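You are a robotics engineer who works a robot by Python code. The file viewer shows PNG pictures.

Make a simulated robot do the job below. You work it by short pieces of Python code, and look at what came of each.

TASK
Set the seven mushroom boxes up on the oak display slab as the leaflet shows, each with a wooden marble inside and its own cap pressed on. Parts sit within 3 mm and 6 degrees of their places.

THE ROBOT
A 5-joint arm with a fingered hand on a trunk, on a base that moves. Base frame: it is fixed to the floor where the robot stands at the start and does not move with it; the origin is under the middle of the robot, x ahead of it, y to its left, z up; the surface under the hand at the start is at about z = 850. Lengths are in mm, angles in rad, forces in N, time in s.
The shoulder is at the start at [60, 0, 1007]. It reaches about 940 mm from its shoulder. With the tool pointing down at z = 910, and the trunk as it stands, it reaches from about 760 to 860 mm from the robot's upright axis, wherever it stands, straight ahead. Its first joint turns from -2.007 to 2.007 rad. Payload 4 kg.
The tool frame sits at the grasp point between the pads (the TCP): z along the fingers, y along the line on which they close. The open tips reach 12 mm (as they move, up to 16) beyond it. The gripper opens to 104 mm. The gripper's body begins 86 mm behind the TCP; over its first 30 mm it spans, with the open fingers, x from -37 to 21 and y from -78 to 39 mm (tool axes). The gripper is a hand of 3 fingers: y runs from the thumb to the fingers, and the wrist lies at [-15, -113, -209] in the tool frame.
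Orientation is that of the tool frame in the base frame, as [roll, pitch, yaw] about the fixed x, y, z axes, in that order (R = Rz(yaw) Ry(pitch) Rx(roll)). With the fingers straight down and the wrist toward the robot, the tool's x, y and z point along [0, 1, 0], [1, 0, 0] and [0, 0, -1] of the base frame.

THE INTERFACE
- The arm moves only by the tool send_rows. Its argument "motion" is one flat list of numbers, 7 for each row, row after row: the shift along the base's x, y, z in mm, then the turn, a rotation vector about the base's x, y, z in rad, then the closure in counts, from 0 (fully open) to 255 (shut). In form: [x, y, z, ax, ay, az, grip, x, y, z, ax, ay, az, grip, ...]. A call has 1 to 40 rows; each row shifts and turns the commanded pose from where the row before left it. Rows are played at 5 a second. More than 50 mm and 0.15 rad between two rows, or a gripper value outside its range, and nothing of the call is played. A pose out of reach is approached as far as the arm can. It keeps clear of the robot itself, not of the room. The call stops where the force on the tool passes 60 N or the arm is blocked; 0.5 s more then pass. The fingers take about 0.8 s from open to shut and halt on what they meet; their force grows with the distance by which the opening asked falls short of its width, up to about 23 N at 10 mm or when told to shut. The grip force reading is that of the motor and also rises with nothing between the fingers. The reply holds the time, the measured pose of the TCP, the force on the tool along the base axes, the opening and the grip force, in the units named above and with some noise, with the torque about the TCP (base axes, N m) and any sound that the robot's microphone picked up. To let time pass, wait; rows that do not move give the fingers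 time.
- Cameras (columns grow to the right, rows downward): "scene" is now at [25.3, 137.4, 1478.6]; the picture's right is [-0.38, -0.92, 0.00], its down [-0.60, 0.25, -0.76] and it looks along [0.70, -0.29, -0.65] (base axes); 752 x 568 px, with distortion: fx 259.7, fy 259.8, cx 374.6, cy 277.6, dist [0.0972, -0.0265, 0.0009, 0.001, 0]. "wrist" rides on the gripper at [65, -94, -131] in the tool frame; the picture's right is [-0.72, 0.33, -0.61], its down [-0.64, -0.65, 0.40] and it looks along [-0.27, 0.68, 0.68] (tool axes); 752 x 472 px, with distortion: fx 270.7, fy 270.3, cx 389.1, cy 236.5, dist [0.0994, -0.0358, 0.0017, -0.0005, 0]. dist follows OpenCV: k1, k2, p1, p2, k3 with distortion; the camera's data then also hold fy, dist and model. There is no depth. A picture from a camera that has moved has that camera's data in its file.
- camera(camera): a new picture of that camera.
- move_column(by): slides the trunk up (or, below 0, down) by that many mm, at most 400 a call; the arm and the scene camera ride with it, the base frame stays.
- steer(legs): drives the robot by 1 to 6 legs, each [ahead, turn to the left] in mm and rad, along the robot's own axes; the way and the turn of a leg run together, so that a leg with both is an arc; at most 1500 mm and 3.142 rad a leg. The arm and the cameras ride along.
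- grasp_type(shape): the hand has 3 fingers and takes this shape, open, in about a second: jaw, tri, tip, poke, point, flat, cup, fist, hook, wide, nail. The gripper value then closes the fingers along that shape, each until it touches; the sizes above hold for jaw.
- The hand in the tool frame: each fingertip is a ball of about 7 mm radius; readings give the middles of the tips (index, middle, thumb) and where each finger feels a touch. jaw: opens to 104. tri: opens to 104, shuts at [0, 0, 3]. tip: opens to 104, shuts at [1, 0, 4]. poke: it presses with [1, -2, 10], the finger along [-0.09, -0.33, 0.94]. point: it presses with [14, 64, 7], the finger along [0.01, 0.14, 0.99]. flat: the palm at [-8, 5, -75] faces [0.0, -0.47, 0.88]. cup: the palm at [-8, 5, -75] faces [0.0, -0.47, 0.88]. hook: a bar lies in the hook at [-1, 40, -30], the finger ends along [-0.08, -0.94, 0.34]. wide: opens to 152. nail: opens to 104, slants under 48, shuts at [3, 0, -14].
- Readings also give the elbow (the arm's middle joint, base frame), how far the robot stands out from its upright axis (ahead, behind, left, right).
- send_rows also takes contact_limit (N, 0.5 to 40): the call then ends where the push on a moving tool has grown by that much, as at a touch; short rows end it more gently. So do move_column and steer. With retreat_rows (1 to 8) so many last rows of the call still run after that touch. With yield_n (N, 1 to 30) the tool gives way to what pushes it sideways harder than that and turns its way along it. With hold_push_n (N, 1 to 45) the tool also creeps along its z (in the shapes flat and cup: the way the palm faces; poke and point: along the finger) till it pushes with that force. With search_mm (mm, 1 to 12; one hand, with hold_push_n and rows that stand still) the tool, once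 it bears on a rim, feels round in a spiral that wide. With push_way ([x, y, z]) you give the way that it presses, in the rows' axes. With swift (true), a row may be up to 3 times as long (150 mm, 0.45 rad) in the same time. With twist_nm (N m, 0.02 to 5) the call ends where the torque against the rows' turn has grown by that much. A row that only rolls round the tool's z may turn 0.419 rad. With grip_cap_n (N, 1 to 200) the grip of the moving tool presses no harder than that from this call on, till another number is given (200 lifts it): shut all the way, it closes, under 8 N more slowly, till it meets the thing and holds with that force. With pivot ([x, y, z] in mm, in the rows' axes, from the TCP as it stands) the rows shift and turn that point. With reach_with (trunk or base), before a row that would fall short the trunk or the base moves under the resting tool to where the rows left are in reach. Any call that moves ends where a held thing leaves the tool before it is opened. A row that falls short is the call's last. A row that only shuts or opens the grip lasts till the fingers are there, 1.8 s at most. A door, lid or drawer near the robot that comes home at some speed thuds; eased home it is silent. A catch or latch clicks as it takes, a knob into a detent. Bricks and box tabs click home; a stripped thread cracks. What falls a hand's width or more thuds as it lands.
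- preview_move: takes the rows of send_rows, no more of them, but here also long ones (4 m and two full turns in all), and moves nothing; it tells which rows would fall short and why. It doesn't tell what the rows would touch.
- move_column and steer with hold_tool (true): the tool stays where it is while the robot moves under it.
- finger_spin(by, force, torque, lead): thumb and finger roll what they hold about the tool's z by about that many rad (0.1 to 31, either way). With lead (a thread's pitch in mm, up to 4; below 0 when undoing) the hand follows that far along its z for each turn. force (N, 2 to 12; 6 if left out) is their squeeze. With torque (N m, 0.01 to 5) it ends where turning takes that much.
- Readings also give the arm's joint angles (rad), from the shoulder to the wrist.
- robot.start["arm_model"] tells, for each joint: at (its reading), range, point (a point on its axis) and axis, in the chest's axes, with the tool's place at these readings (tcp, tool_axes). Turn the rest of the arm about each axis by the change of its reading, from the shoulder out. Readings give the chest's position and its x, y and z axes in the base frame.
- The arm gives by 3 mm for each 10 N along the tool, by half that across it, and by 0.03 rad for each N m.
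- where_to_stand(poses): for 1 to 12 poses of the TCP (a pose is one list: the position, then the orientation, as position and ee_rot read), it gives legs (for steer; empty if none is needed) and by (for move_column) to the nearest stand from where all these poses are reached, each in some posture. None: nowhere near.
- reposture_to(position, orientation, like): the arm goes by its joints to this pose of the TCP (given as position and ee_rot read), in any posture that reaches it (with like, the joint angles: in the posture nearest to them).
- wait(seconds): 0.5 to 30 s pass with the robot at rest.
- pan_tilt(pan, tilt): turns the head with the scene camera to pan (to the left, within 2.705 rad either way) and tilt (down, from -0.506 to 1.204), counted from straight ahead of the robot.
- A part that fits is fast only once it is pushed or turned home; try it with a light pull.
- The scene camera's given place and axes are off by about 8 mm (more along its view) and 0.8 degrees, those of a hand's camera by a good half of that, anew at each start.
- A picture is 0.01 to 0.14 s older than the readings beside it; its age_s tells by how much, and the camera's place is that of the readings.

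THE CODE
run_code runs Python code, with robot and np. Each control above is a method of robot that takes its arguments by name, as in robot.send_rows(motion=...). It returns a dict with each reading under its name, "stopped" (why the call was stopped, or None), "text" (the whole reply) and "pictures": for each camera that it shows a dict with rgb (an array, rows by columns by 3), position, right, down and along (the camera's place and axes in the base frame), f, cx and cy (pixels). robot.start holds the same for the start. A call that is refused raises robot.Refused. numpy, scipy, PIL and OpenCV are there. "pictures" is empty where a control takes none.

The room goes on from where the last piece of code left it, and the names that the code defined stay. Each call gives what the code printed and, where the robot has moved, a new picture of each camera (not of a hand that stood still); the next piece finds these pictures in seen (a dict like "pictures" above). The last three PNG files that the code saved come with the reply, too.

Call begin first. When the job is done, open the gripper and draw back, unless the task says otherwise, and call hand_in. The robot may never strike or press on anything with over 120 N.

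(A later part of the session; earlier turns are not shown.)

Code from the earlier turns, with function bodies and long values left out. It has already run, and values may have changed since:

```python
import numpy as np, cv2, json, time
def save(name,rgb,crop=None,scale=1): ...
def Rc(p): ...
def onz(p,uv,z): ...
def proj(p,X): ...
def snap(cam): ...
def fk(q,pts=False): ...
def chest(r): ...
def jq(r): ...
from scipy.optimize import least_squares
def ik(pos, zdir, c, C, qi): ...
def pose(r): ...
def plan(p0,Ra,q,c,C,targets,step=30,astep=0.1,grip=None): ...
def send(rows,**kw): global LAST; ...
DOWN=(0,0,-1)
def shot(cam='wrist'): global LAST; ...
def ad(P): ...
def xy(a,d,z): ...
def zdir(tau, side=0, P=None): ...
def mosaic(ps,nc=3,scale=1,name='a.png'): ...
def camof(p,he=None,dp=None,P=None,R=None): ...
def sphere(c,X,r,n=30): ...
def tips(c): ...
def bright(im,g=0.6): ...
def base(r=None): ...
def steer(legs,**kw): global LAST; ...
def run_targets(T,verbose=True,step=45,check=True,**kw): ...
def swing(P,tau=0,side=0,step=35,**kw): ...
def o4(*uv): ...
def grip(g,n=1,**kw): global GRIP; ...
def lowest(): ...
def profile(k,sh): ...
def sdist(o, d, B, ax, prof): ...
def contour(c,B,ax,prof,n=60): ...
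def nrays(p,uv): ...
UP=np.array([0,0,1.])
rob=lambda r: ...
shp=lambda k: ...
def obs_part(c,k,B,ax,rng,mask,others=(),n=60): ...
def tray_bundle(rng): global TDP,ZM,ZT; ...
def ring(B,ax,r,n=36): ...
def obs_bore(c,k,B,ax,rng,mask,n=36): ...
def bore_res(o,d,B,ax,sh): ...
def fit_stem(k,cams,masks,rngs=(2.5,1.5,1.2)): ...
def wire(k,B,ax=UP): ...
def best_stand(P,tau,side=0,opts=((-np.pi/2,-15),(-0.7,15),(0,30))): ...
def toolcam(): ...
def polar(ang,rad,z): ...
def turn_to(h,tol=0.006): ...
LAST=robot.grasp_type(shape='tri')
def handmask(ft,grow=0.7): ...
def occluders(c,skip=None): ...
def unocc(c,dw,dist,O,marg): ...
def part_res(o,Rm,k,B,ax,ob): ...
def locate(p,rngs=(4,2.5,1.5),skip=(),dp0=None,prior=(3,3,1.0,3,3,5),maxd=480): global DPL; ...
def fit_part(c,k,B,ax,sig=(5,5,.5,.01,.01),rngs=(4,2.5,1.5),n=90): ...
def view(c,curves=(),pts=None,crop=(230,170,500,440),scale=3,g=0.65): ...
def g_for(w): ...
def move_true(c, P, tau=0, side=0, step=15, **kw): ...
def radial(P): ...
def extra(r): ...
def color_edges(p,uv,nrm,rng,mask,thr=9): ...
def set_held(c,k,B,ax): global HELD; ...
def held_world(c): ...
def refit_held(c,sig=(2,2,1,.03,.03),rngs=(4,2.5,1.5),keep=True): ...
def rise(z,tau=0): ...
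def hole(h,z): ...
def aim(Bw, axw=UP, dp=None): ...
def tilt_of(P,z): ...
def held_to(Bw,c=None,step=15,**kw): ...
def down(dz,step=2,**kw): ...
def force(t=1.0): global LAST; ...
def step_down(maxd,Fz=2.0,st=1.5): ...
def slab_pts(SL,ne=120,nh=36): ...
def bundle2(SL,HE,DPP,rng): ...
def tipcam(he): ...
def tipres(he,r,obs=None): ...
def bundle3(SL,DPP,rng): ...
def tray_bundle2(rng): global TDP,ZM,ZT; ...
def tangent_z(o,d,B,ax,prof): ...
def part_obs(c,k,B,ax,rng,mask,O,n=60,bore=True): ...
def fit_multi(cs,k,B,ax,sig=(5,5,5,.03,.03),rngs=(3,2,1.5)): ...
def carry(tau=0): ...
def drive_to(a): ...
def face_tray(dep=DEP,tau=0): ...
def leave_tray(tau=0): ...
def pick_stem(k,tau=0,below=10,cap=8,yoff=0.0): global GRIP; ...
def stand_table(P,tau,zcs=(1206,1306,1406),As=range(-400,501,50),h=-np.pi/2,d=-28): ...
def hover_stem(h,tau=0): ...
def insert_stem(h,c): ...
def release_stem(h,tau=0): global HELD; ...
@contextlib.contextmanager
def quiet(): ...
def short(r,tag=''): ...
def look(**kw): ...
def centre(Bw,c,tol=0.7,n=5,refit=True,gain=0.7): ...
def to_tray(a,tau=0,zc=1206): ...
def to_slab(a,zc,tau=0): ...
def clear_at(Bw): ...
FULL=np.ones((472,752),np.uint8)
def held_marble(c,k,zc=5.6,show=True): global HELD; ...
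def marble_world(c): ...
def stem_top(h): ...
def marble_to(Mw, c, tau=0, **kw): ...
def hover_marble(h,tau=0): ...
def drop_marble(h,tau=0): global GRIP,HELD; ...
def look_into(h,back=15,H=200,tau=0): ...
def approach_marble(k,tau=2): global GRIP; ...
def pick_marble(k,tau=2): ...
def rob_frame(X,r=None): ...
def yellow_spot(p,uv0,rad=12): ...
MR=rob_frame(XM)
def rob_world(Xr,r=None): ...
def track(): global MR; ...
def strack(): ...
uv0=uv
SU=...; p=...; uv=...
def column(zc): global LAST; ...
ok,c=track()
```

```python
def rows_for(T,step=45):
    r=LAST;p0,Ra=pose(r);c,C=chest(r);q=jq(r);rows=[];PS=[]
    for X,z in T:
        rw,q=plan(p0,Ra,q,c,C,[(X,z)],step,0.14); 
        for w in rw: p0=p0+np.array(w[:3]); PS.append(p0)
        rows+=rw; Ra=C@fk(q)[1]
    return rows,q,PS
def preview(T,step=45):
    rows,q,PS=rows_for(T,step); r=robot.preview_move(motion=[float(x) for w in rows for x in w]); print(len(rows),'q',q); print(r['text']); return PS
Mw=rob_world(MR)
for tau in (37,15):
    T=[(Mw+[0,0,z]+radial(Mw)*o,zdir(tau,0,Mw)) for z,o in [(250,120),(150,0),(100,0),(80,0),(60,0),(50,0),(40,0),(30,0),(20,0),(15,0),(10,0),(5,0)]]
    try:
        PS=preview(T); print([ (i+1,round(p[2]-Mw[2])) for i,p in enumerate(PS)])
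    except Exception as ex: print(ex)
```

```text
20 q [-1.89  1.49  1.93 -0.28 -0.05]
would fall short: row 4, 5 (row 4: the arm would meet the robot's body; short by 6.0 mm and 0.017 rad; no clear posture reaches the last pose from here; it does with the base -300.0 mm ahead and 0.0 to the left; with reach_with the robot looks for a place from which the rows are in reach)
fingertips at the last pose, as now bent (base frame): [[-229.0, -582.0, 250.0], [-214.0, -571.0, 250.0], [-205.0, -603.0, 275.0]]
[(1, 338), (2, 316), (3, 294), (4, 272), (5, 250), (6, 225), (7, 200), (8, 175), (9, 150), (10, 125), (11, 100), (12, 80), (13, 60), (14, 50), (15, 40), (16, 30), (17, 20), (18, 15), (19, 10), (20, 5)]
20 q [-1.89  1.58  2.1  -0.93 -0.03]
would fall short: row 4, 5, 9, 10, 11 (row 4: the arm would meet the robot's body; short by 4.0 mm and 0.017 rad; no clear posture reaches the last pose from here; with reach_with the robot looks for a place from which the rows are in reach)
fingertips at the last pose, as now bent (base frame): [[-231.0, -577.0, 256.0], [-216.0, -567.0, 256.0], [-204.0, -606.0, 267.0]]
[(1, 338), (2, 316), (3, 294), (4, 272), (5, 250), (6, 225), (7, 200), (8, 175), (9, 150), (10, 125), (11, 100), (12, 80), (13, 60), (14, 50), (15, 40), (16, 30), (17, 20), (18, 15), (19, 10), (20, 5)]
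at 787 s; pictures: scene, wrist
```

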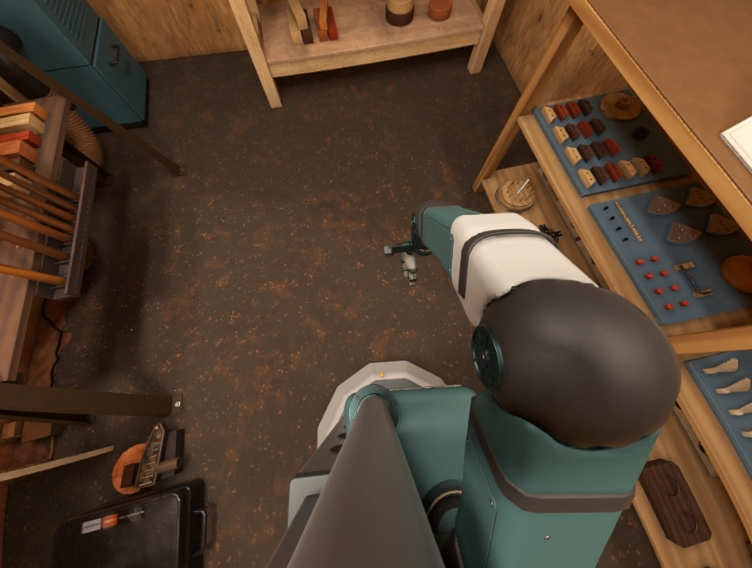

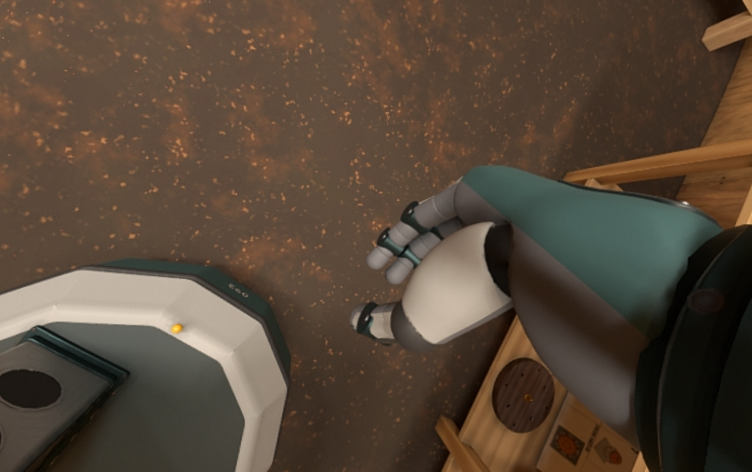

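```python
for a_ in (0.15,-0.3,0.3,-0.15):
    steer([[0,a_]]); print([l for l in extra(LAST) if 'heard' in l]); ok,c=track()
    if not ok: break
```

```text
steer [[0.0, 0.15]] -> [713.355, -401.923, -0.001]  [-240.9, -339.6, 617.6] 788.6
[]
   marble px [176.6 328. ] strength 148.5 robot frame [-27.4 225.8 257.3]
steer [[0.0, -0.3]] -> [715.941, -402.703, -0.29]  [-103.0, -332.8, 617.3] 790.5
[]
   marble px [174.6 327.5] strength 156.0 robot frame [-27.8 228.1 257.3]
steer [[0.0, 0.3]] -> [712.262, -400.174, 0.019]  [-248.5, -341.7, 617.9] 792.5
[]
   marble px [175.5 328. ] strength 155.0 robot frame [-29.1 224.2 257.3]
steer [[0.0, -0.15]] -> [711.214, -400.767, -0.137]  [-177.6, -332.1, 615.9] 794.2
[]
   marble px [174.6 327.9] strength 159.5 robot frame [-30.  222.5 257.3]
at 795 s; pictures: scene, wrist
```

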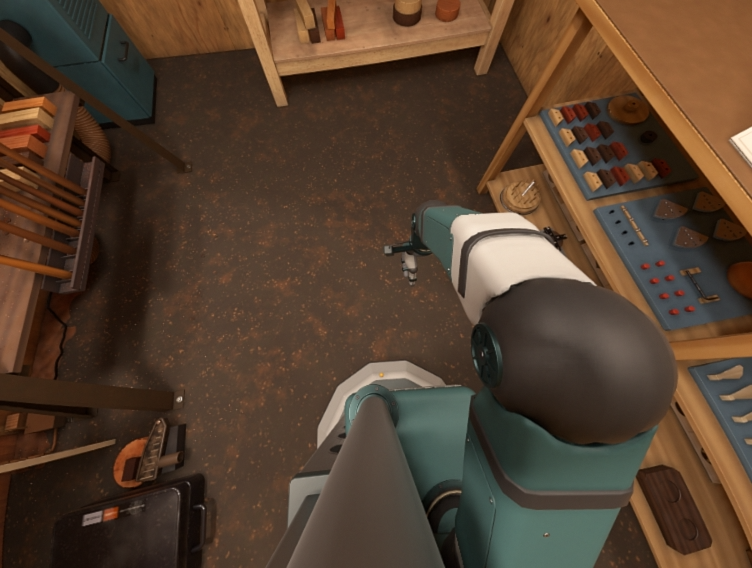

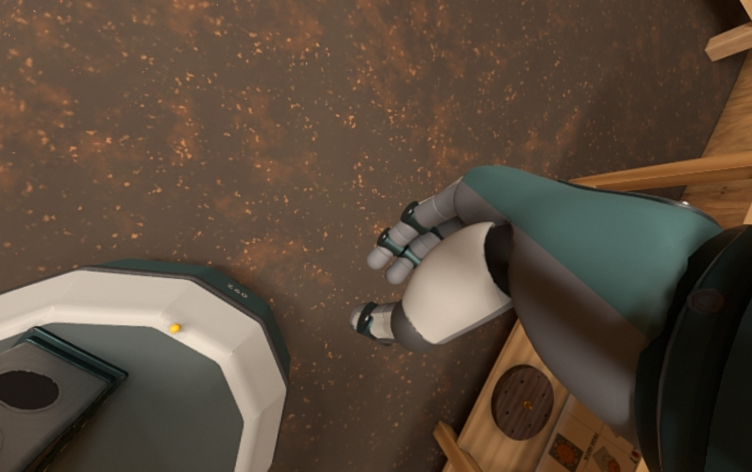

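```python
for d in (200,-300,100):
    steer([[d,0]]); print([l for l in extra(LAST) if 'heard' in l]); ok,c=track()
    if not ok: break
```

```text
steer [[200, 0]] -> [742.653, -204.04, -0.14]  [17.5, -293.8, 616.1] 796.5
[]
   marble px [165.7 322.7] strength 155.0 robot frame [-45.9 228.1 257.3]
steer [[-300, 0]] -> [703.643, -490.769, -0.125]  [-271.4, -349.6, 616.0] 799.1
[]
   marble px [176.6 329.1] strength 142.0 robot frame [-28.6 229.2 257.3]
steer [[100, 0]] -> [718.652, -392.321, -0.131]  [-173.5, -329.7, 615.6] 800.9
[]
   marble px [171.7 325.2] strength 137.0 robot frame [-37.8 229.3 257.3]
at 801 s; pictures: scene, wrist
```

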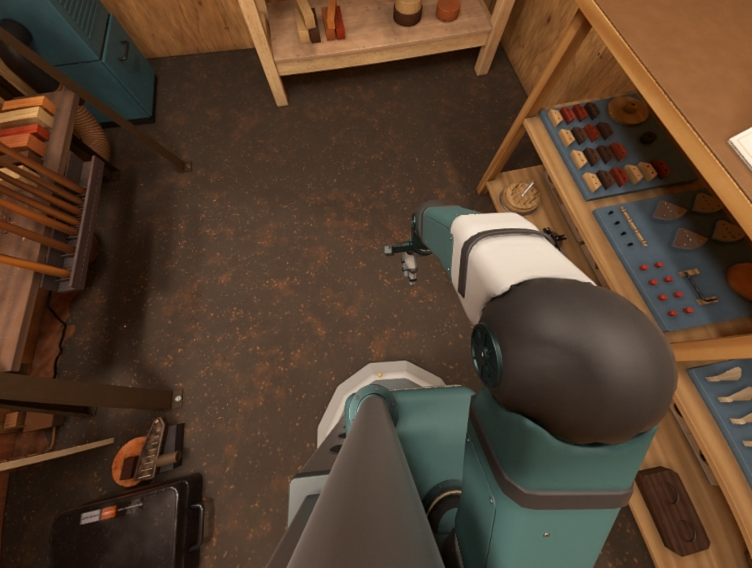

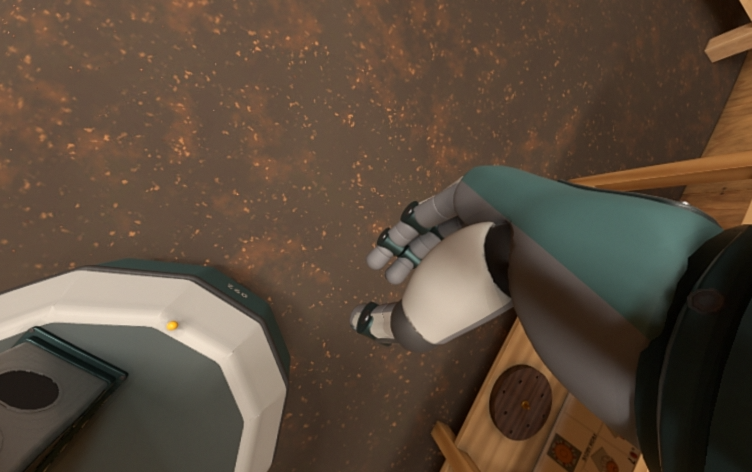

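```python
for pt in [(50,229),(150,150)]:
    Mw=rob_world(np.array([pt[0],pt[1],257.]))
    for tau in (37,):
        T=[(Mw+[0,0,z]+radial(Mw)*o,zdir(tau,0,Mw)) for z,o in [(250,120),(150,0),(100,0),(80,0),(60,0),(50,0),(40,0),(30,0),(20,0),(15,0),(10,0),(5,0),(-5,0),(-20,0)]]
        try:
            PS=preview(T); print([(i+1,round(p[2]-Mw[2])) for i,p in enumerate(PS)])
        except Exception as ex: print(ex)
```

```text
21 q [-1.55  1.57  1.89 -0.32 -0.06]
would fall short: row 16, 17, 18, 19, 20, 21 (row 16: the arm would meet the robot's body; short by 5.0 mm and 0.0 rad; no clear posture reaches the last pose from here; it does with the base -200.0 mm ahead and 0.0 to the left; with reach_with the robot looks for a place from which the rows are in reach)
fingertips at the last pose, as now bent (base frame): [[-147.0, -562.0, 222.0], [-130.0, -557.0, 221.0], [-131.0, -590.0, 247.0]]
[(1, 333), (2, 305), (3, 278), (4, 250), (5, 225), (6, 200), (7, 175), (8, 150), (9, 125), (10, 100), (11, 80), (12, 60), (13, 50), (14, 40), (15, 30), (16, 20), (17, 15), (18, 10), (19, 5), (20, -5), (21, -20)]
24 q [-0.95  1.62  2.   -0.47 -0.07]
would fall short: row 10, 11, 24 (row 10: the arm would meet the robot's body; short by 16.0 mm and 0.0 rad; no clear posture reaches the last pose from here; it does with the base -200.0 mm ahead and 0.0 to the left; with reach_with the robot looks for a place from which the rows are in reach)
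fingertips at the last pose, as now bent (base frame): [[-26.0, -614.0, 222.0], [-9.0, -620.0, 221.0], [-28.0, -647.0, 247.0]]
[(1, 344), (2, 329), (3, 313), (4, 297), (5, 281), (6, 266), (7, 250), (8, 225), (9, 200), (10, 175), (11, 150), (12, 125), (13, 100), (14, 80), (15, 60), (16, 50), (17, 40), (18, 30), (19, 20), (20, 15), (21, 10), (22, 5), (23, -5), (24, -20)]
at 801 s; pictures: scene, wrist
```

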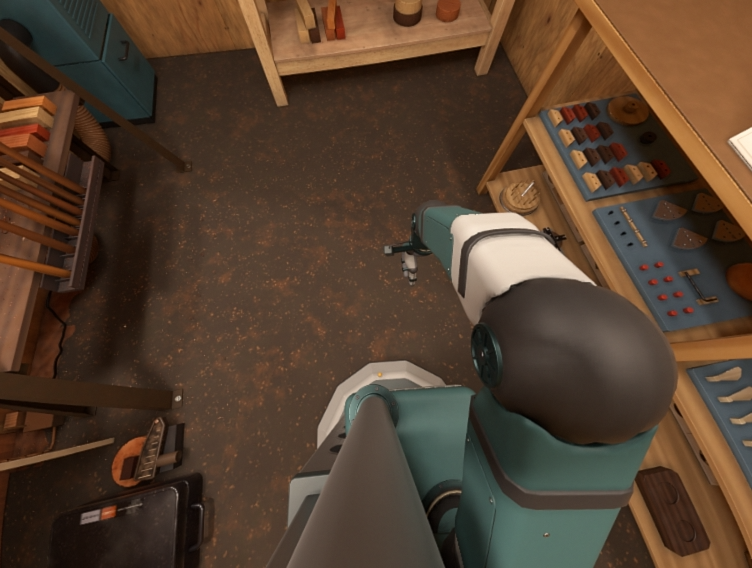

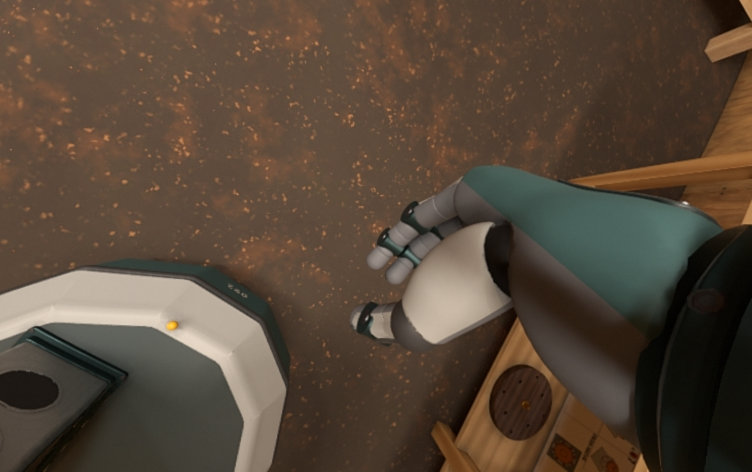

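```python
steer([[0,-0.28-base()[2]]],contact_limit=10); ok,c=track()
REF=[]
for i in range(8):
    steer([[-130,0]],contact_limit=10); hd=[l for l in extra(LAST) if 'heard' in l]; ok,c=track()
    if hd or not ok or MR[1]>245: print(hd); break
    REF.append(shot('scene'))
    steer([[130,0]]); hd=[l for l in extra(LAST) if 'heard' in l]; ok,c=track(); hd+=[l for l in extra(LAST) if 'heard' in l]
    if hd or not ok or MR[1]>245: print(hd); break
    REF.append(shot('scene'))
```

```text
steer [[0.0, -0.149]] -> [712.645, -395.972, -0.282]  [-100.9, -332.1, 615.5] 803.3
   marble px [171.8 325.2] strength 161.0 robot frame [-33.5 225.2 257.3]
steer [[-130, 0]] -> [679.514, -517.704, -0.276]  [-229.9, -336.5, 616.2] 806.9
   marble px [171.8 325.2] strength 158.5 robot frame [-35.8 229.  257.3]
steer [[130, 0]] -> [714.44, -396.903, -0.283]  [-103.3, -330.8, 616.2] 809.2
   marble px [163.8 320.5] strength 163.5 robot frame [-48.7 228.9 257.3]
steer [[-130, 0]] -> [677.589, -517.151, -0.279]  [-229.3, -337.4, 616.0] 813.4
   marble px [163.9 320.5] strength 156.5 robot frame [-47.9 225.4 257.3]
steer [[130, 0]] -> [717.869, -387.508, -0.281]  [-95.0, -329.6, 615.6] 815.7
   marble px [156.1 315.9] strength 152.0 robot frame [-61.7 229.6 257.3]
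steer [[-130, 0]] -> [681.858, -513.328, -0.282]  [-227.9, -337.5, 616.3] 820.0
   marble px [156.3 315.9] strength 155.0 robot frame [-63.1 229.3 257.3]
steer [[130, 0]] -> [718.688, -387.894, -0.28]  [-97.1, -330.6, 617.2] 822.5
   marble px [147.4 310.7] strength 158.5 robot frame [-77.3 229.2 257.3]
steer [[-130, 0]] -> [681.445, -513.609, -0.28]  [-228.7, -337.6, 616.4] 826.6
   marble px [147.6 310.6] strength 161.0 robot frame [-76.5 228.6 257.3]
steer [[130, 0]] -> [717.921, -388.9, -0.281]  [-95.6, -332.2, 616.6] 829.1
   marble px [137.1 304.2] strength 167.0 robot frame [-92.5 229.7 257.3]
steer [[-130, 0]] -> [681.911, -518.419, -0.284]  [-228.8, -336.8, 617.7] 833.4
   marble px [136.6 304.3] strength 153.5 robot frame [-91.5 233.  257.3]
steer [[130, 0]] -> [716.137, -390.403, -0.279]  [-96.4, -331.3, 616.7] 835.7
   marble px [126.1 297.5] strength 153.0 robot frame [-105.9  229.3  257.3]
steer [[-130, 0]] -> [681.748, -515.192, -0.278]  [-226.6, -335.5, 616.7] 839.9
   marble px [125.1 297.7] strength 152.5 robot frame [-107.8  232.4  257.3]
steer [[130, 0]] -> [716.373, -384.776, -0.276]  [-98.0, -329.2, 616.6] 842.2
   marble px [117.8 291.7] strength 165.0 robot frame [-124.9  231.5  257.3]
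steer [[-130, 0]] -> [682.626, -512.322, -0.272]  [-225.4, -337.9, 617.2] 846.4
   marble px [115.6 292. ] strength 159.0 robot frame [-121.1  229.8  257.3]
steer [[130, 0]] -> [716.35, -387.622, -0.279]  [-96.6, -330.0, 617.0] 848.8
   marble px [110.3 288.6] strength 170.5 robot frame [-131.2  230.1  257.3]
steer [[-130, 0]] -> [681.369, -511.363, -0.281]  [-225.4, -337.1, 616.4] 853.1
   marble px [110.3 288.7] strength 160.0 robot frame [-133.9  229.7  257.3]
steer [[130, 0]] -> [722.077, -379.541, -0.283]  [-88.5, -330.4, 616.4] 855.5
   marble px [104.5 285.1] strength 163.0 robot frame [-143.8  232.8  257.3]
at 857 s; pictures: scene, wrist
```

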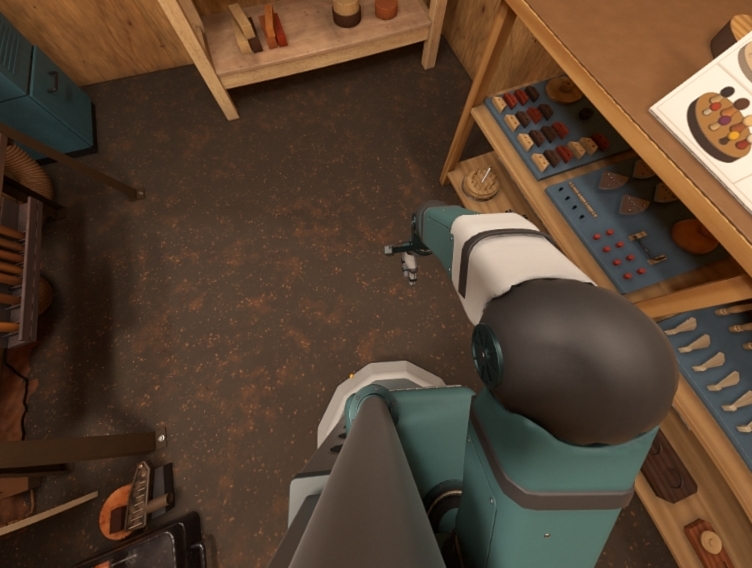

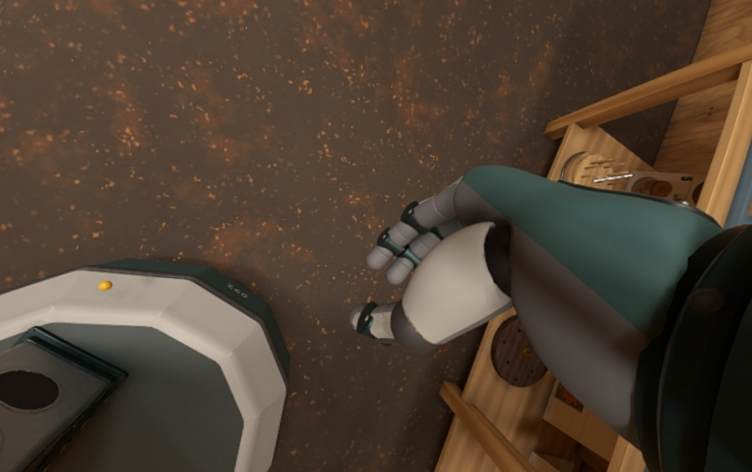

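```python
for i in range(10):
    steer([[-130,0]],contact_limit=10); hd=[l for l in extra(LAST) if 'heard' in l]; ok,c=track()
    if hd or not ok or MR[1]>250: print(hd); break
    REF.append(shot('scene'))
    steer([[130,0]]); hd=[l for l in extra(LAST) if 'heard' in l]; ok,c=track(); hd+=[l for l in extra(LAST) if 'heard' in l]
    if hd or not ok or MR[1]>250: print(hd); break
    REF.append(shot('scene'))
```

```text
steer [[-130, 0]] -> [684.857, -510.127, -0.278]  [-221.1, -336.5, 617.5] 859.7
   marble px [104.6 285.1] strength 163.5 robot frame [-137.9  234.5  257.3]
steer [[130, 0]] -> [715.974, -379.46, -0.283]  [-89.0, -329.6, 614.8] 862.1
   marble px [118.8 280.5] strength 2.0 robot frame [-131.8  242.6  257.3]
['heard: thud']
at 863 s; pictures: scene, wrist
```

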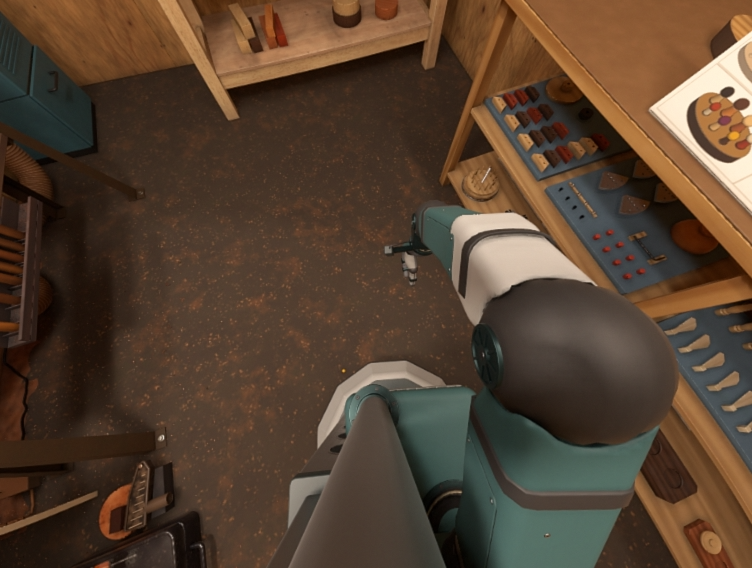

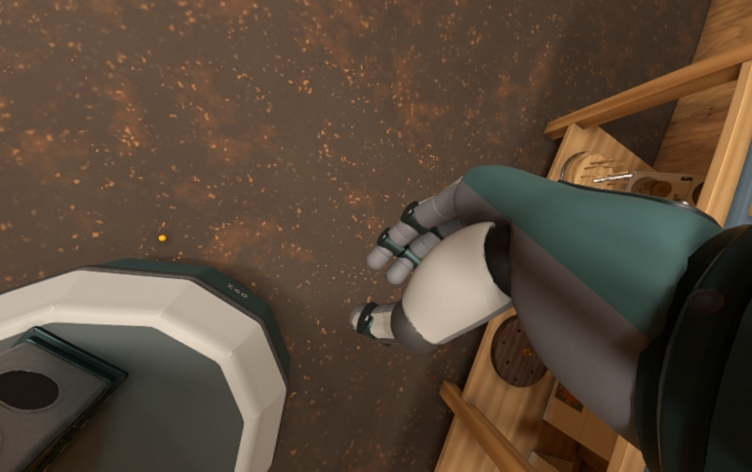

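```python
force(2); p=shot(); c=camof(p); uv,st=yellow_spot(p,(162,238),10); XF=onz(c,uv,6.5)[0]; print(uv,st,XF,ad(XF),rob_frame(XF))
ps=shot('scene'); uv2,st=yellow_spot(ps,(343,371),5); print(uv2,onz(ps,uv2,6.5))
for zc in (500,560,620):
  for rr in (450,520,580):
    c_,C_=np.array([0,0,zc]),np.eye(3); P=np.array([60+rr,0,0.]); q,R,e=ik(P,DOWN,c_,C_,np.array([0,1.3,1.2,0,0])); print(zc,rr,q,round(e,1),[(c_+j).round() for j in fk(q,True)[2][2:4]])
```

```text
[161.84 237.57] 137.5 [-337.17 -555.9     6.5 ] [ 416.66 -499.1     6.5 ] [-198.26  254.      6.5 ]
[343.2  370.32] [[-337.79 -528.62    6.5 ]]
500 450 [ 0.03  1.27  1.98 -0.75 -0.  ] 0.0 [array([395., -11., 566.]), array([396., -11., 209.])]
500 520 [ 0.03  1.29  1.76 -0.55 -0.  ] 0.0 [array([396., -10., 559.]), array([466., -12., 209.])]
500 580 [ 0.03  1.34  1.54 -0.38 -0.  ] 0.0 [array([399.,  -9., 542.]), array([526., -12., 209.])]
560 450 [ 0.03  1.44  1.82 -0.76 -0.  ] 0.0 [array([401., -12., 566.]), array([396., -11., 209.])]
560 520 [ 0.03  1.46  1.6  -0.57 -0.  ] 0.0 [array([401., -10., 560.]), array([466., -12., 209.])]
560 580 [ 0.03  1.51  1.38 -0.39 -0.  ] 0.0 [array([401.,  -9., 543.]), array([526., -12., 209.])]
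620 450 [ 0.03  1.62  1.63 -0.75 -0.  ] 0.0 [array([397., -11., 566.]), array([396., -11., 209.])]
620 520 [ 0.03  1.64  1.41 -0.55 -0.  ] 0.0 [array([396., -10., 559.]), array([466., -12., 209.])]
620 580 [ 0.03  1.7   1.16 -0.36 -0.  ] 0.0 [array([392.,  -9., 539.]), array([526., -12., 209.])]
at 866 s; pictures: scene, wrist
```

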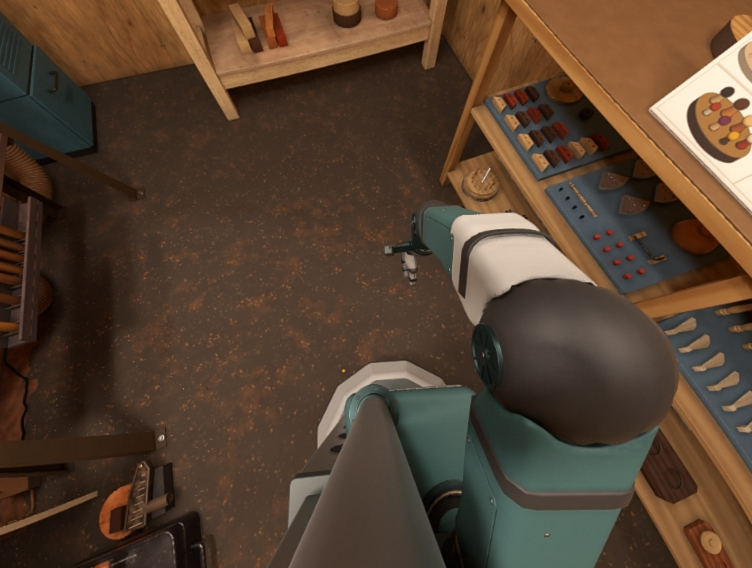

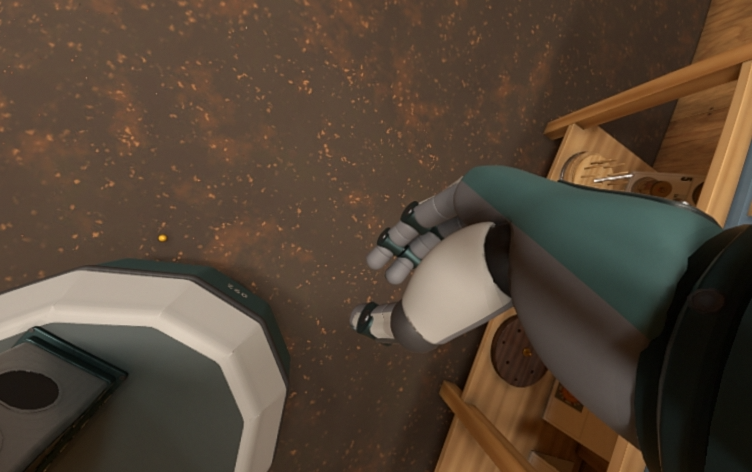

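```python
steer([[300,0]],contact_limit=15)
Xr=rob_frame(XF); ang=np.arctan2(Xr[1],Xr[0]); print(Xr,ang)
steer([[0,ang-1.0]])
print(rob_frame(XF))
LAST=robot.grasp_type(shape='nail'); GRIP=0; grip(g_for(24),2); print(LAST['opening'],LAST['fingertips'])
swing(XF*[1,1,0]+[0,0,560],0,step=30)
column(580)
p=shot(); c=camof(p); u=proj(c,XF)[0]; uv,st=yellow_spot(p,u,20); print(u,uv,st,onz(c,uv,6.5))
robot.pan_tilt(pan=1.0,tilt=1.0)
```

```text
steer [[300, 0]] -> [806.974, -85.063, -0.285]  [220.3, -315.5, 616.2] 872.1
[-507.07  258.17    6.5 ] 2.670656275339343
steer [[0.0, 1.671]] -> [804.671, -84.38, 1.383]  [-298.1, -795.7, 617.3] 876.5
[303.77 479.86   6.5 ]
23.6 [[1.4, 19.2, -14.3], [-9.3, -3.5, -47.8], [3.0, -18.7, -14.6]]
[cl 594] ad[417.6, -495.0, 560.2] t 882.1 z 560.2 F [0.1, 0.7, -0.4] open 23.6 gf 0.1  
column [178.3, -791.1, 582.3] [-333.7, -556.0, 282.1] 
[254.13 344.74] [253.16 345.98] 161.5 [[-335.6  -556.57    6.5 ]]
at 888 s; pictures: scene, wrist
```

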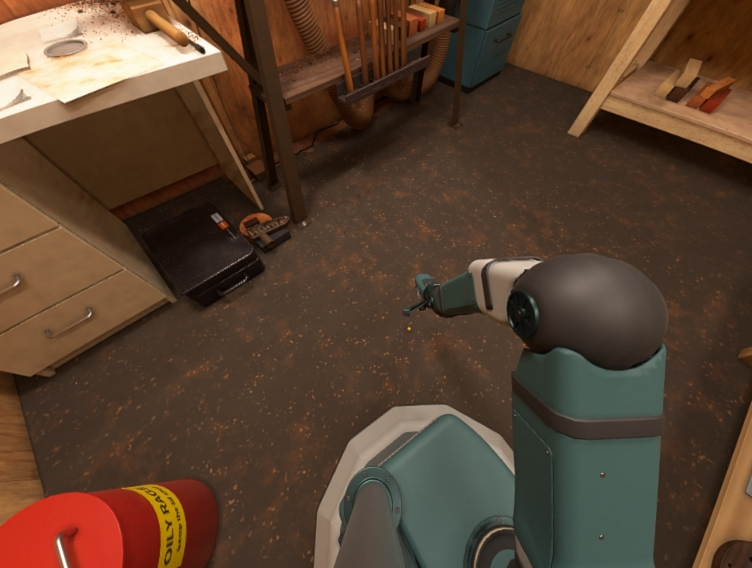

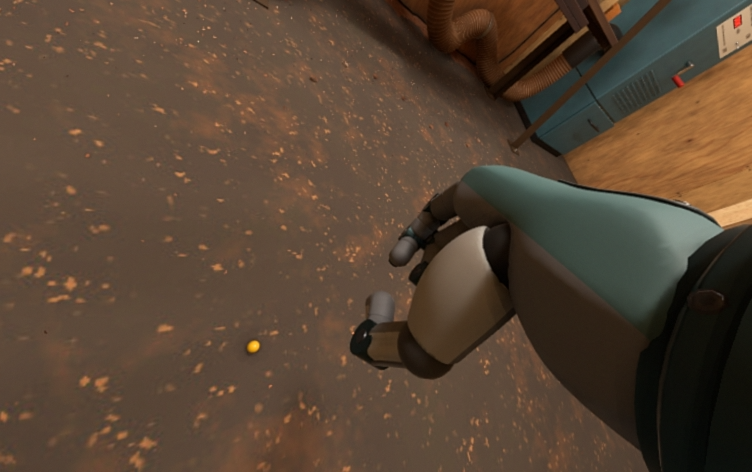

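```python
def floor_marble(c,X0,z=6.5,r=6.52,free=False,rngs=(5,2.5,1.5),sel=None):
    M=np.array(X0,float); M[2]=z
    uv,st=yellow_spot(c,proj(c,M)[0],14); M=onz(c,uv,z)[0]
    for rng in rngs:
        X=sphere(c,M,r,60); uv=proj(c,X); n=uv-proj(c,M); n/=np.linalg.norm(n,axis=1)[:,None]
        e,ok=color_edges(c,uv,n,rng,FULL)
        if sel is not None: ok&=sel(n)
        d=nrays(c,e[ok])@Rc(c).T
        def f(x):
            v=x-c['position']; return np.r_[rob((np.linalg.norm(v-(d@v)[:,None]*d,axis=1)-r)/.3),(x[2]-z)/(10 if free else .02)]
        o=least_squares(f,M); M=o.x
    return M,e[ok]
def flook():
    c=camof(shot()); c['dp']=np.zeros(6); return c
PIN=np.array([2.5,0,-13.5])
def nail_to(M,h,c,gain=1,**kw):
    cur=c['P']+c['R']@PIN; d=(M+UP*h-cur); d[:2]*=gain; P=c['P']+d-c['dp'][:3]; return run_targets([(P,zdir(0,0,P))],**kw)
XF=onz(c,uv,6.5)[0]; c=flook(); FO=[]
for h_ in (90,35,12,12):
    nail_to(XF,h_,c,step=25,verbose=False); c=flook(); XF,e=floor_marble(c,XF); Mf,_=floor_marble(c,XF,free=True)
    print(h_,XF,'in tool',c['R'].T@(XF-c['P']),'free z',Mf[2].round(1),LAST['mean force'],LAST['fingertips']); FO.append(c)
save('a.png',view(c,[sphere(c,XF,6.5)]+[sphere(c,t,7) for t in tips(c)],e,(310,220,450,380),6))
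```

```text
90 [-335.63 -556.39    6.5 ] in tool [ 2.15 -0.06 75.5 ] free z 6.9 [0.31, -0.14, -0.26] [[1.4, 19.2, -14.3], [-9.3, -3.5, -47.8], [2.0, -18.8, -15.0]]
35 [-336.82 -554.67    6.5 ] in tool [ 1.54  1.14 21.9 ] free z 7.6 [0.47, -0.33, 0.07] [[1.4, 19.2, -14.3], [-9.3, -3.5, -47.8], [2.0, -18.8, -15.0]]
12 [-335.76 -555.49    6.5 ] in tool [ 3.3  -0.04 -2.6 ] free z -10.7 [-0.2, 0.28, -0.6] [[1.4, 19.2, -14.3], [-9.3, -3.5, -47.8], [2.0, -18.8, -15.0]]
12 [-336.62 -554.07    6.5 ] in tool [ 1.58  1.13 -0.2 ] free z -6.0 [-0.37, -0.03, -0.04] [[1.4, 19.2, -14.3], [-9.3, -3.5, -47.8], [2.0, -18.8, -15.0]]
at 896 s; pictures: scene, wrist, a.png
```

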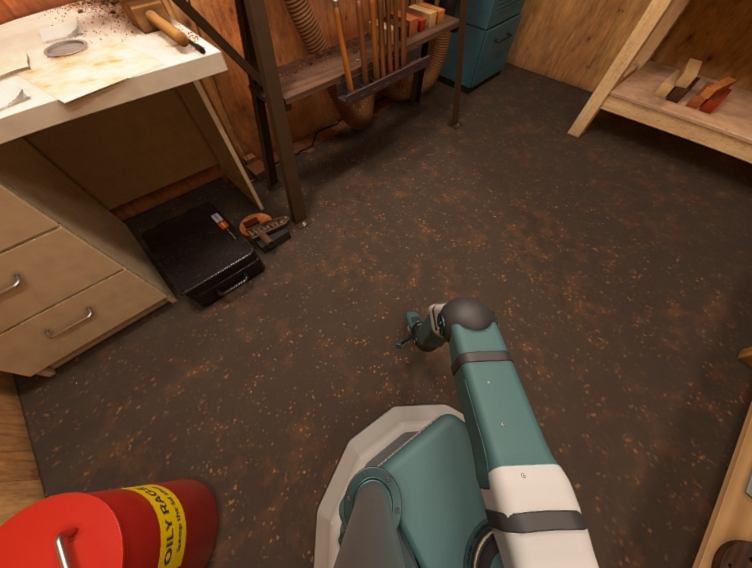

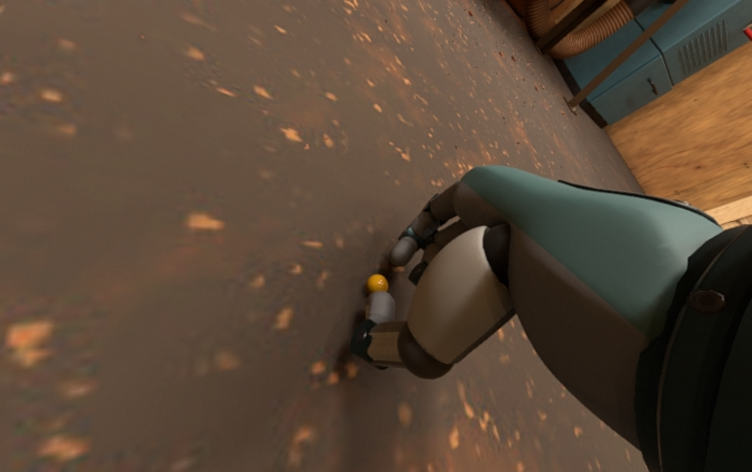

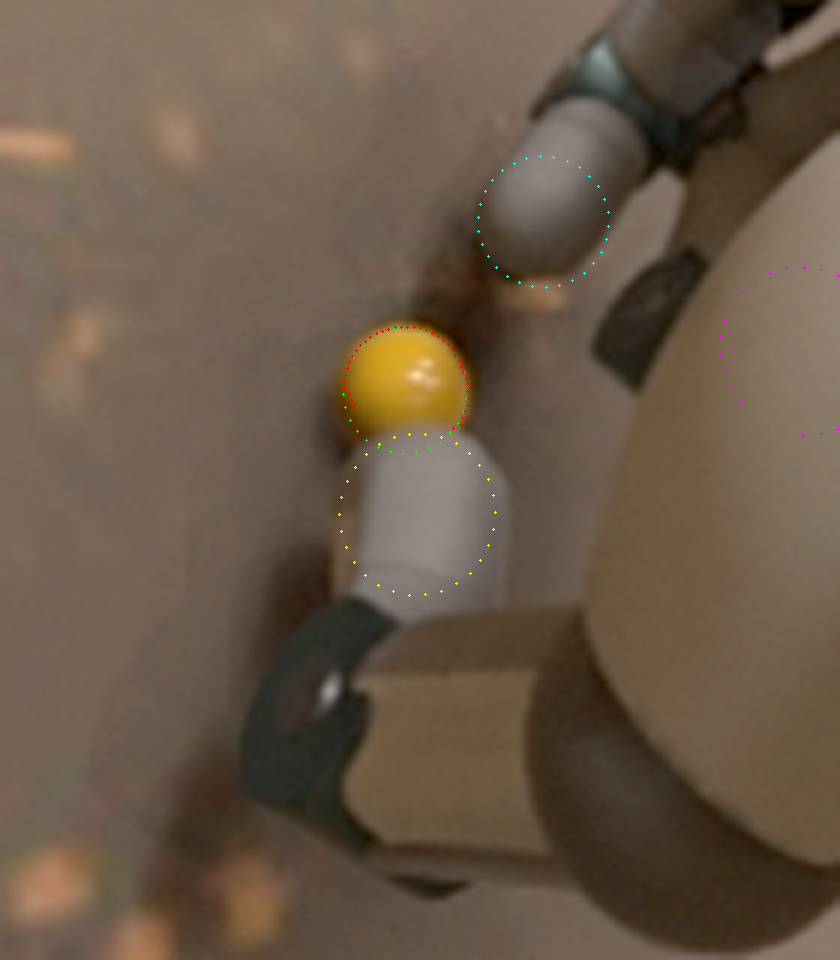

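```python
F0=force(1.0)
send([[0,0,-4,0,0,0,GRIP]]*2,contact_limit=3); short(LAST)
for i in range(10):
    send([[0,0,-1,0,0,0,GRIP]]); F=force(0.8)-F0; print(LAST['position'],F,extra(LAST)[:2])
    if F[2]>1.2: break
c=flook(); XF,e=floor_marble(c,XF,sel=lambda n:n[:,1]<0.2); print('in tool',c['R'].T@(XF-c['P']))
save('a.png',view(c,[sphere(c,XF,6.5)]+[sphere(c,t,7) for t in tips(c)],e,(310,220,450,380),6))
```

```text
t 897.3 z -2.2 F [-0.5, -0.1, -0.8] open 23.6 gf 0.0  
[-335.4, -553.6, -2.1] [ 0.09 -0.28 -0.51] ['fingertips: [[1.4, 19.2, -14.3], [-9.3, -3.5, -47.8], [2.0, -18.8, -15.0]]']
[-335.4, -553.6, -2.1] [-0.05 -0.14 -0.26] ['fingertips: [[1.4, 19.2, -14.3], [-9.3, -3.5, -47.8], [2.0, -18.8, -15.0]]']
[-335.4, -553.3, -3.6] [-0.11 -0.22 -0.32] ['fingertips: [[1.4, 19.2, -14.3], [-9.3, -3.5, -47.8], [2.0, -18.8, -15.0]]']
[-336.3, -554.3, -4.9] [ 0.24 -0.12 -0.09] ['fingertips: [[1.4, 19.2, -14.3], [-9.3, -3.5, -47.8], [2.0, -18.8, -15.0]]']
[-337.5, -554.5, -6.3] [ 0.3  -0.07 -0.3 ] ['fingertips: [[1.4, 19.2, -14.3], [-9.3, -3.5, -47.8], [2.0, -18.8, -15.0]]']
[-335.5, -553.6, -7.1] [0.   0.21 0.38] ['fingertips: [[1.4, 19.2, -14.3], [-9.3, -3.5, -47.8], [1.5, -20.5, -15.6]]', 'touch: [[5.9, 14.9, -5.8], -, -]']
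[-335.1, -554.0, -7.3] [-1.07  0.13  2.38] ['fingertips: [[1.4, 19.2, -14.3], [-9.3, -3.5, -47.8], [1.5, -20.5, -15.6]]', 'touch: [[6.2, 14.8, -7.0], -, -]']
in tool [  0.77  -0.07 -13.8 ]
at 907 s; pictures: scene, wrist, a.png
```

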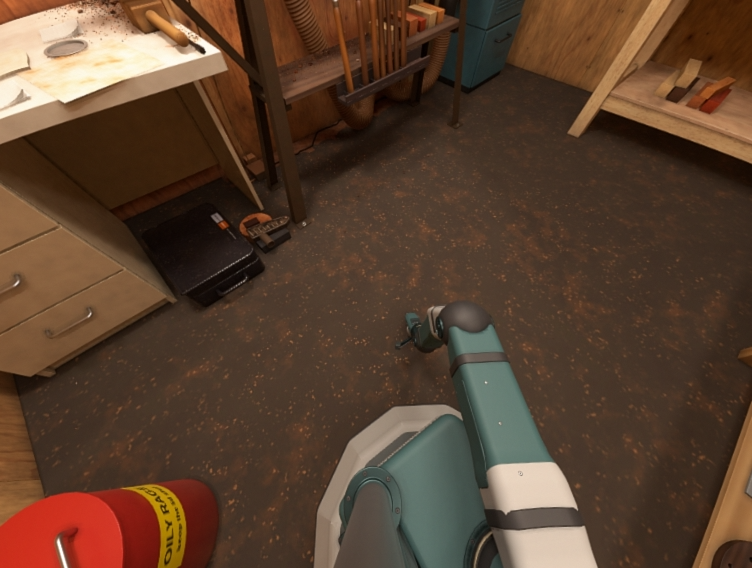

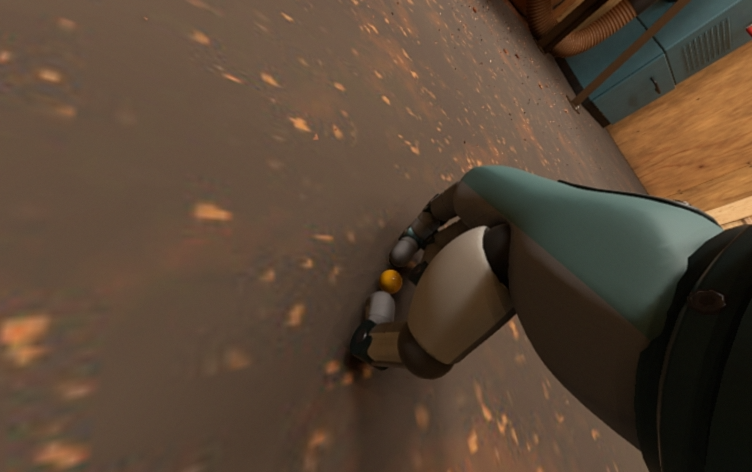

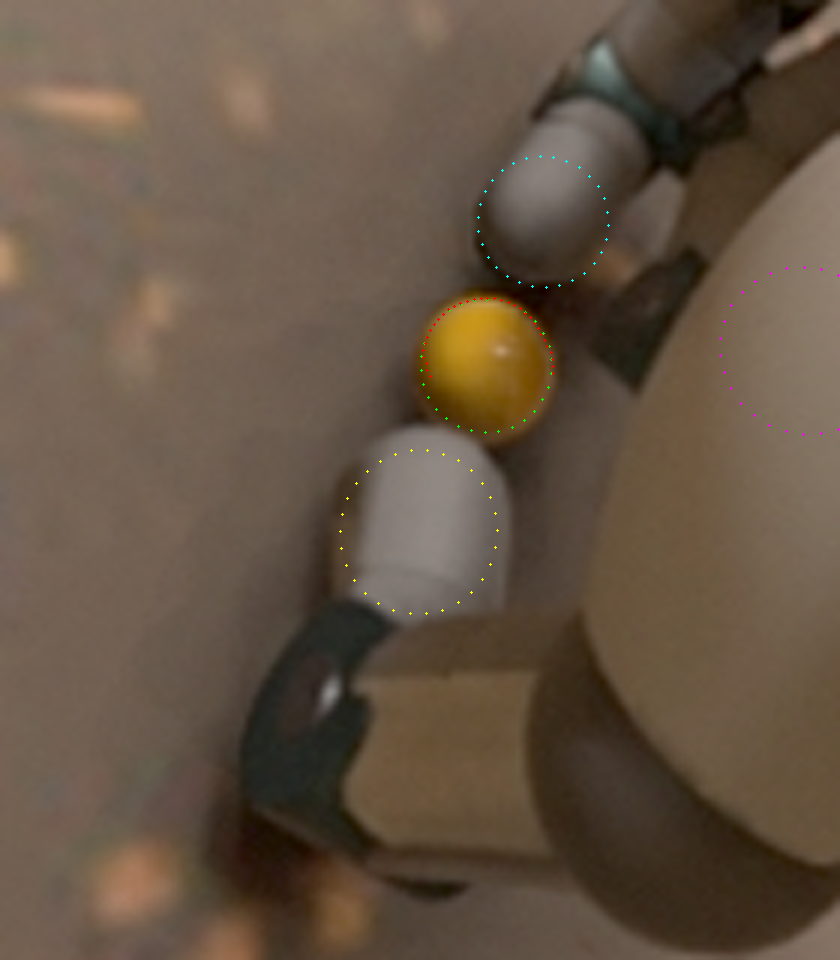

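```python
def tool_shift(c,v): d=c['R']@np.array(v,float); return send([list(d)+[0,0,0,GRIP]])
tool_shift(c,[0,0,-2.5])
for i in range(4):
    c=flook(); XF,e=floor_marble(c,XF,sel=lambda n:n[:,1]<0.2); m=c['R'].T@(XF-c['P']); print('in tool',m)
    if abs(m[0]-3)<0.6 and abs(m[1]+0.5)<1.2: break
    tool_shift(c,[0.8*(m[0]-3),0.8*(m[1]+.5),0])
r=send([[0,0,0,0,0,0,GRIP]]*4,hold_push_n=3); short(r); print(extra(r))
c=flook(); XF,e=floor_marble(c,XF,sel=lambda n:n[:,1]<0.2); print('in tool',c['R'].T@(XF-c['P']))
r=grip(255,5,grip_cap_n=5,hold_push_n=3); short(r); print(extra(r))
send([[0,0,4,0,0,0,GRIP]]*3); short(LAST); print(extra(LAST))
CR=(350,240,430,320)
def hand_crop(n=5): return cv2.resize(bright(snap('wrist')['rgb'][CR[1]:CR[3],CR[0]:CR[2]]),None,fx=n,fy=n,interpolation=cv2.INTER_CUBIC)
L=[hand_crop()]
for i in range(3):
    force(5); print(LAST['opening'],LAST['grip_force'],extra(LAST)); L.append(hand_crop())
mosaic(L,4)
```

```text
in tool [  0.47   0.77 -12.3 ]
in tool [  2.58  -1.15 -12.3 ]
 t 909.8 z -6.3 F [0.42, 0.31, 2.36] open 23.5 gf 0.0  
['fingertips: [[2.3, 19.5, -13.6], [-9.3, -3.5, -47.8], [1.6, -19.6, -15.1]]', 'touch: [[5.9, 13.9, -6.5], -, [2.0, -20.2, -7.8]]', "joints allow a turn about the tool's z of: [0.0, 0.0]"]
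in tool [  2.39  -1.16 -12.9 ]
 t 911.8 z -7.7 F [-0.64, 0.29, 2.48] open 10.3 gf 5.1  
['fingertips: [[2.4, 11.4, -13.7], [-10.0, -3.8, -52.1], [3.2, -13.8, -15.2]]', 'touch: [[4.8, 7.4, -11.8], -, [4.2, -7.7, -15.0]]', "joints allow a turn about the tool's z of: [0.0, 0.0]"]
 t 912.8 z 3.3 F [-1.1, 0.2, 0.2] open 10.3 gf 3.0  
['fingertips: [[2.4, 11.4, -13.7], [-9.2, -3.7, -53.9], [3.2, -13.8, -15.2]]', 'touch: [[4.1, 5.6, -14.2], -, [3.4, -7.9, -15.3]]', "joints allow a turn about the tool's z of: [0.0, 0.0]"]
10.3 3.1 ['fingertips: [[2.4, 11.4, -13.7], [-9.2, -3.7, -53.9], [3.2, -13.8, -15.2]]', 'touch: [[4.1, 5.4, -14.2], -, [3.9, -8.8, -15.5]]']
10.3 3.1 ['fingertips: [[2.4, 11.4, -13.7], [-9.2, -3.7, -53.9], [3.2, -13.8, -15.2]]', 'touch: [[3.7, 6.6, -13.9], -, [4.0, -8.3, -14.7]]']
10.3 3.0 ['fingertips: [[2.4, 11.4, -13.7], [-9.2, -3.7, -53.9], [3.2, -13.8, -15.2]]', 'touch: [[3.6, 5.6, -14.4], -, [4.6, -8.4, -15.0]]']
at 928 s; pictures: scene, wrist, a.png
```

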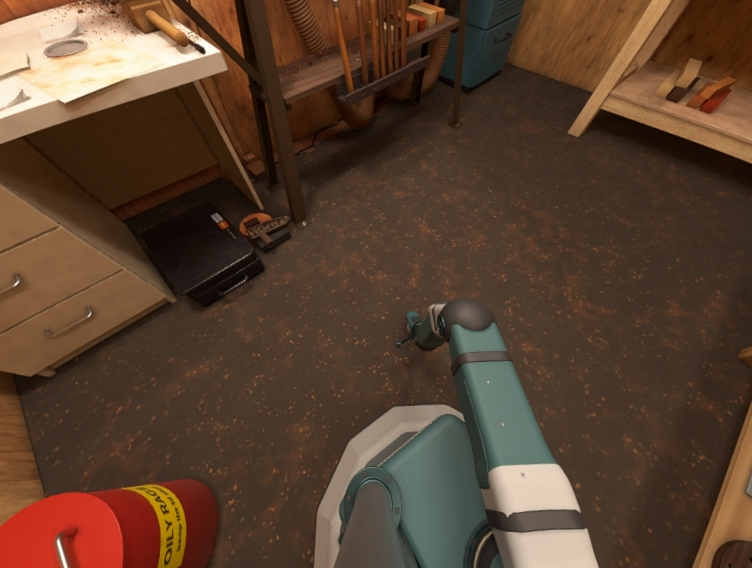

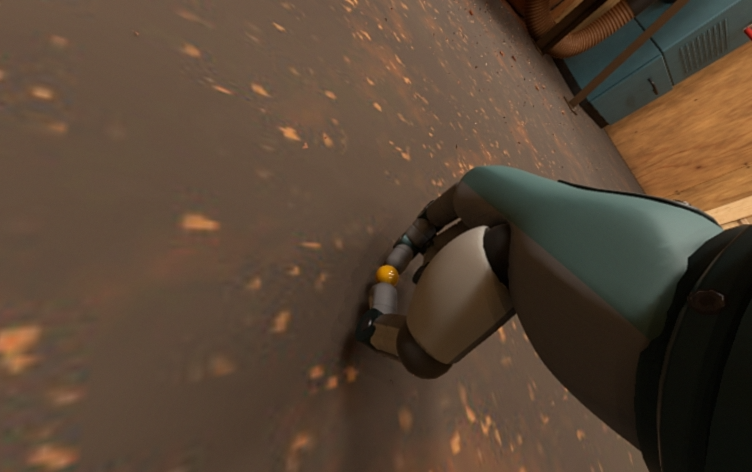

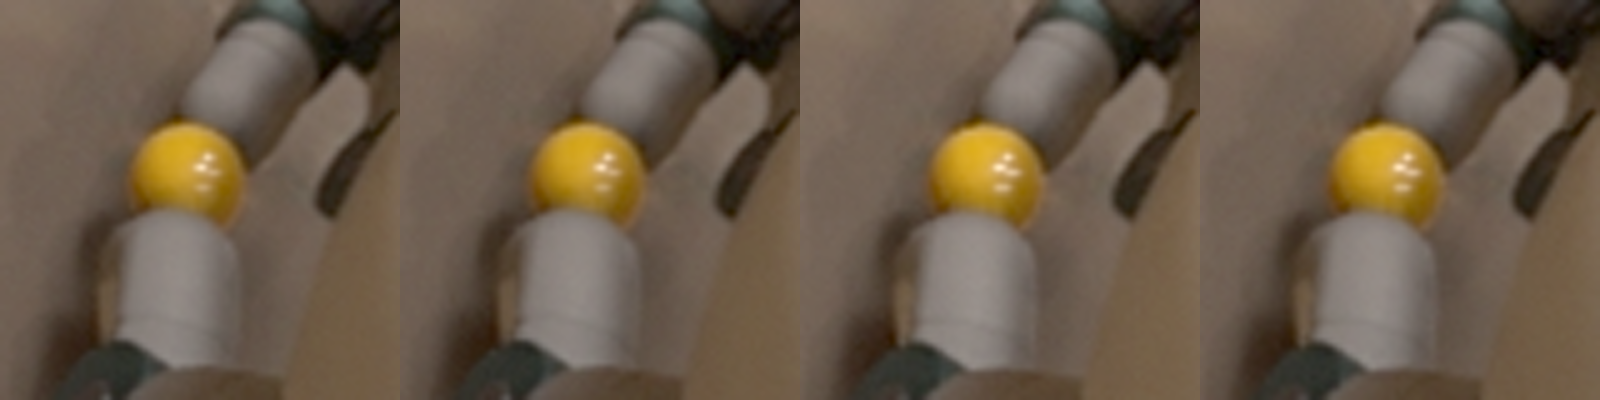

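```python
def marble_px():
    p=snap('wrist'); a=p['rgb'].astype(float)[CR[1]:CR[3],CR[0]:CR[2]]; w=np.clip((a[...,0]+a[...,1])/2-a[...,2]-55,0,30); yy,xx=np.mgrid[:w.shape[0],:w.shape[1]]
    return np.round([CR[0]+(xx*w).sum()/max(w.sum(),1),CR[1]+(yy*w).sum()/max(w.sum(),1),w.sum()/30],2)
L=[hand_crop()]; print(marble_px())
for i in range(3):
    send([[0,0,10,0,0,0,GRIP],[0,0,-10,0,0,0,GRIP]]*4+[[15,0,0,0,0,0,GRIP],[-15,0,0,0,0,0,GRIP]]*4); force(2); print(LAST['opening'],LAST['grip_force'],extra(LAST)[:2],marble_px()); L.append(hand_crop())
mosaic(L,4)
```

```text
[386.51 273.02 248.18]
10.3 2.7 ['fingertips: [[2.4, 11.4, -13.7], [-8.5, -3.9, -53.5], [3.2, -13.8, -15.2]]', 'touch: [[3.7, 6.5, -14.0], -, [4.0, -8.0, -15.9]]'] [386.53 273.11 266.17]
10.3 3.2 ['fingertips: [[2.4, 11.4, -13.7], [-8.5, -3.9, -53.5], [3.2, -13.8, -15.2]]', 'touch: [[4.8, 5.8, -14.0], -, [4.4, -8.3, -15.3]]'] [386.52 273.03 266.5 ]
10.3 2.3 ['fingertips: [[2.4, 11.4, -13.7], [-8.5, -3.9, -53.5], [3.2, -13.8, -15.2]]', 'touch: [[4.8, 5.8, -14.5], -, [3.9, -8.7, -14.8]]'] [386.36 272.89 263.3 ]
at 945 s; pictures: scene, wrist, a.png
```

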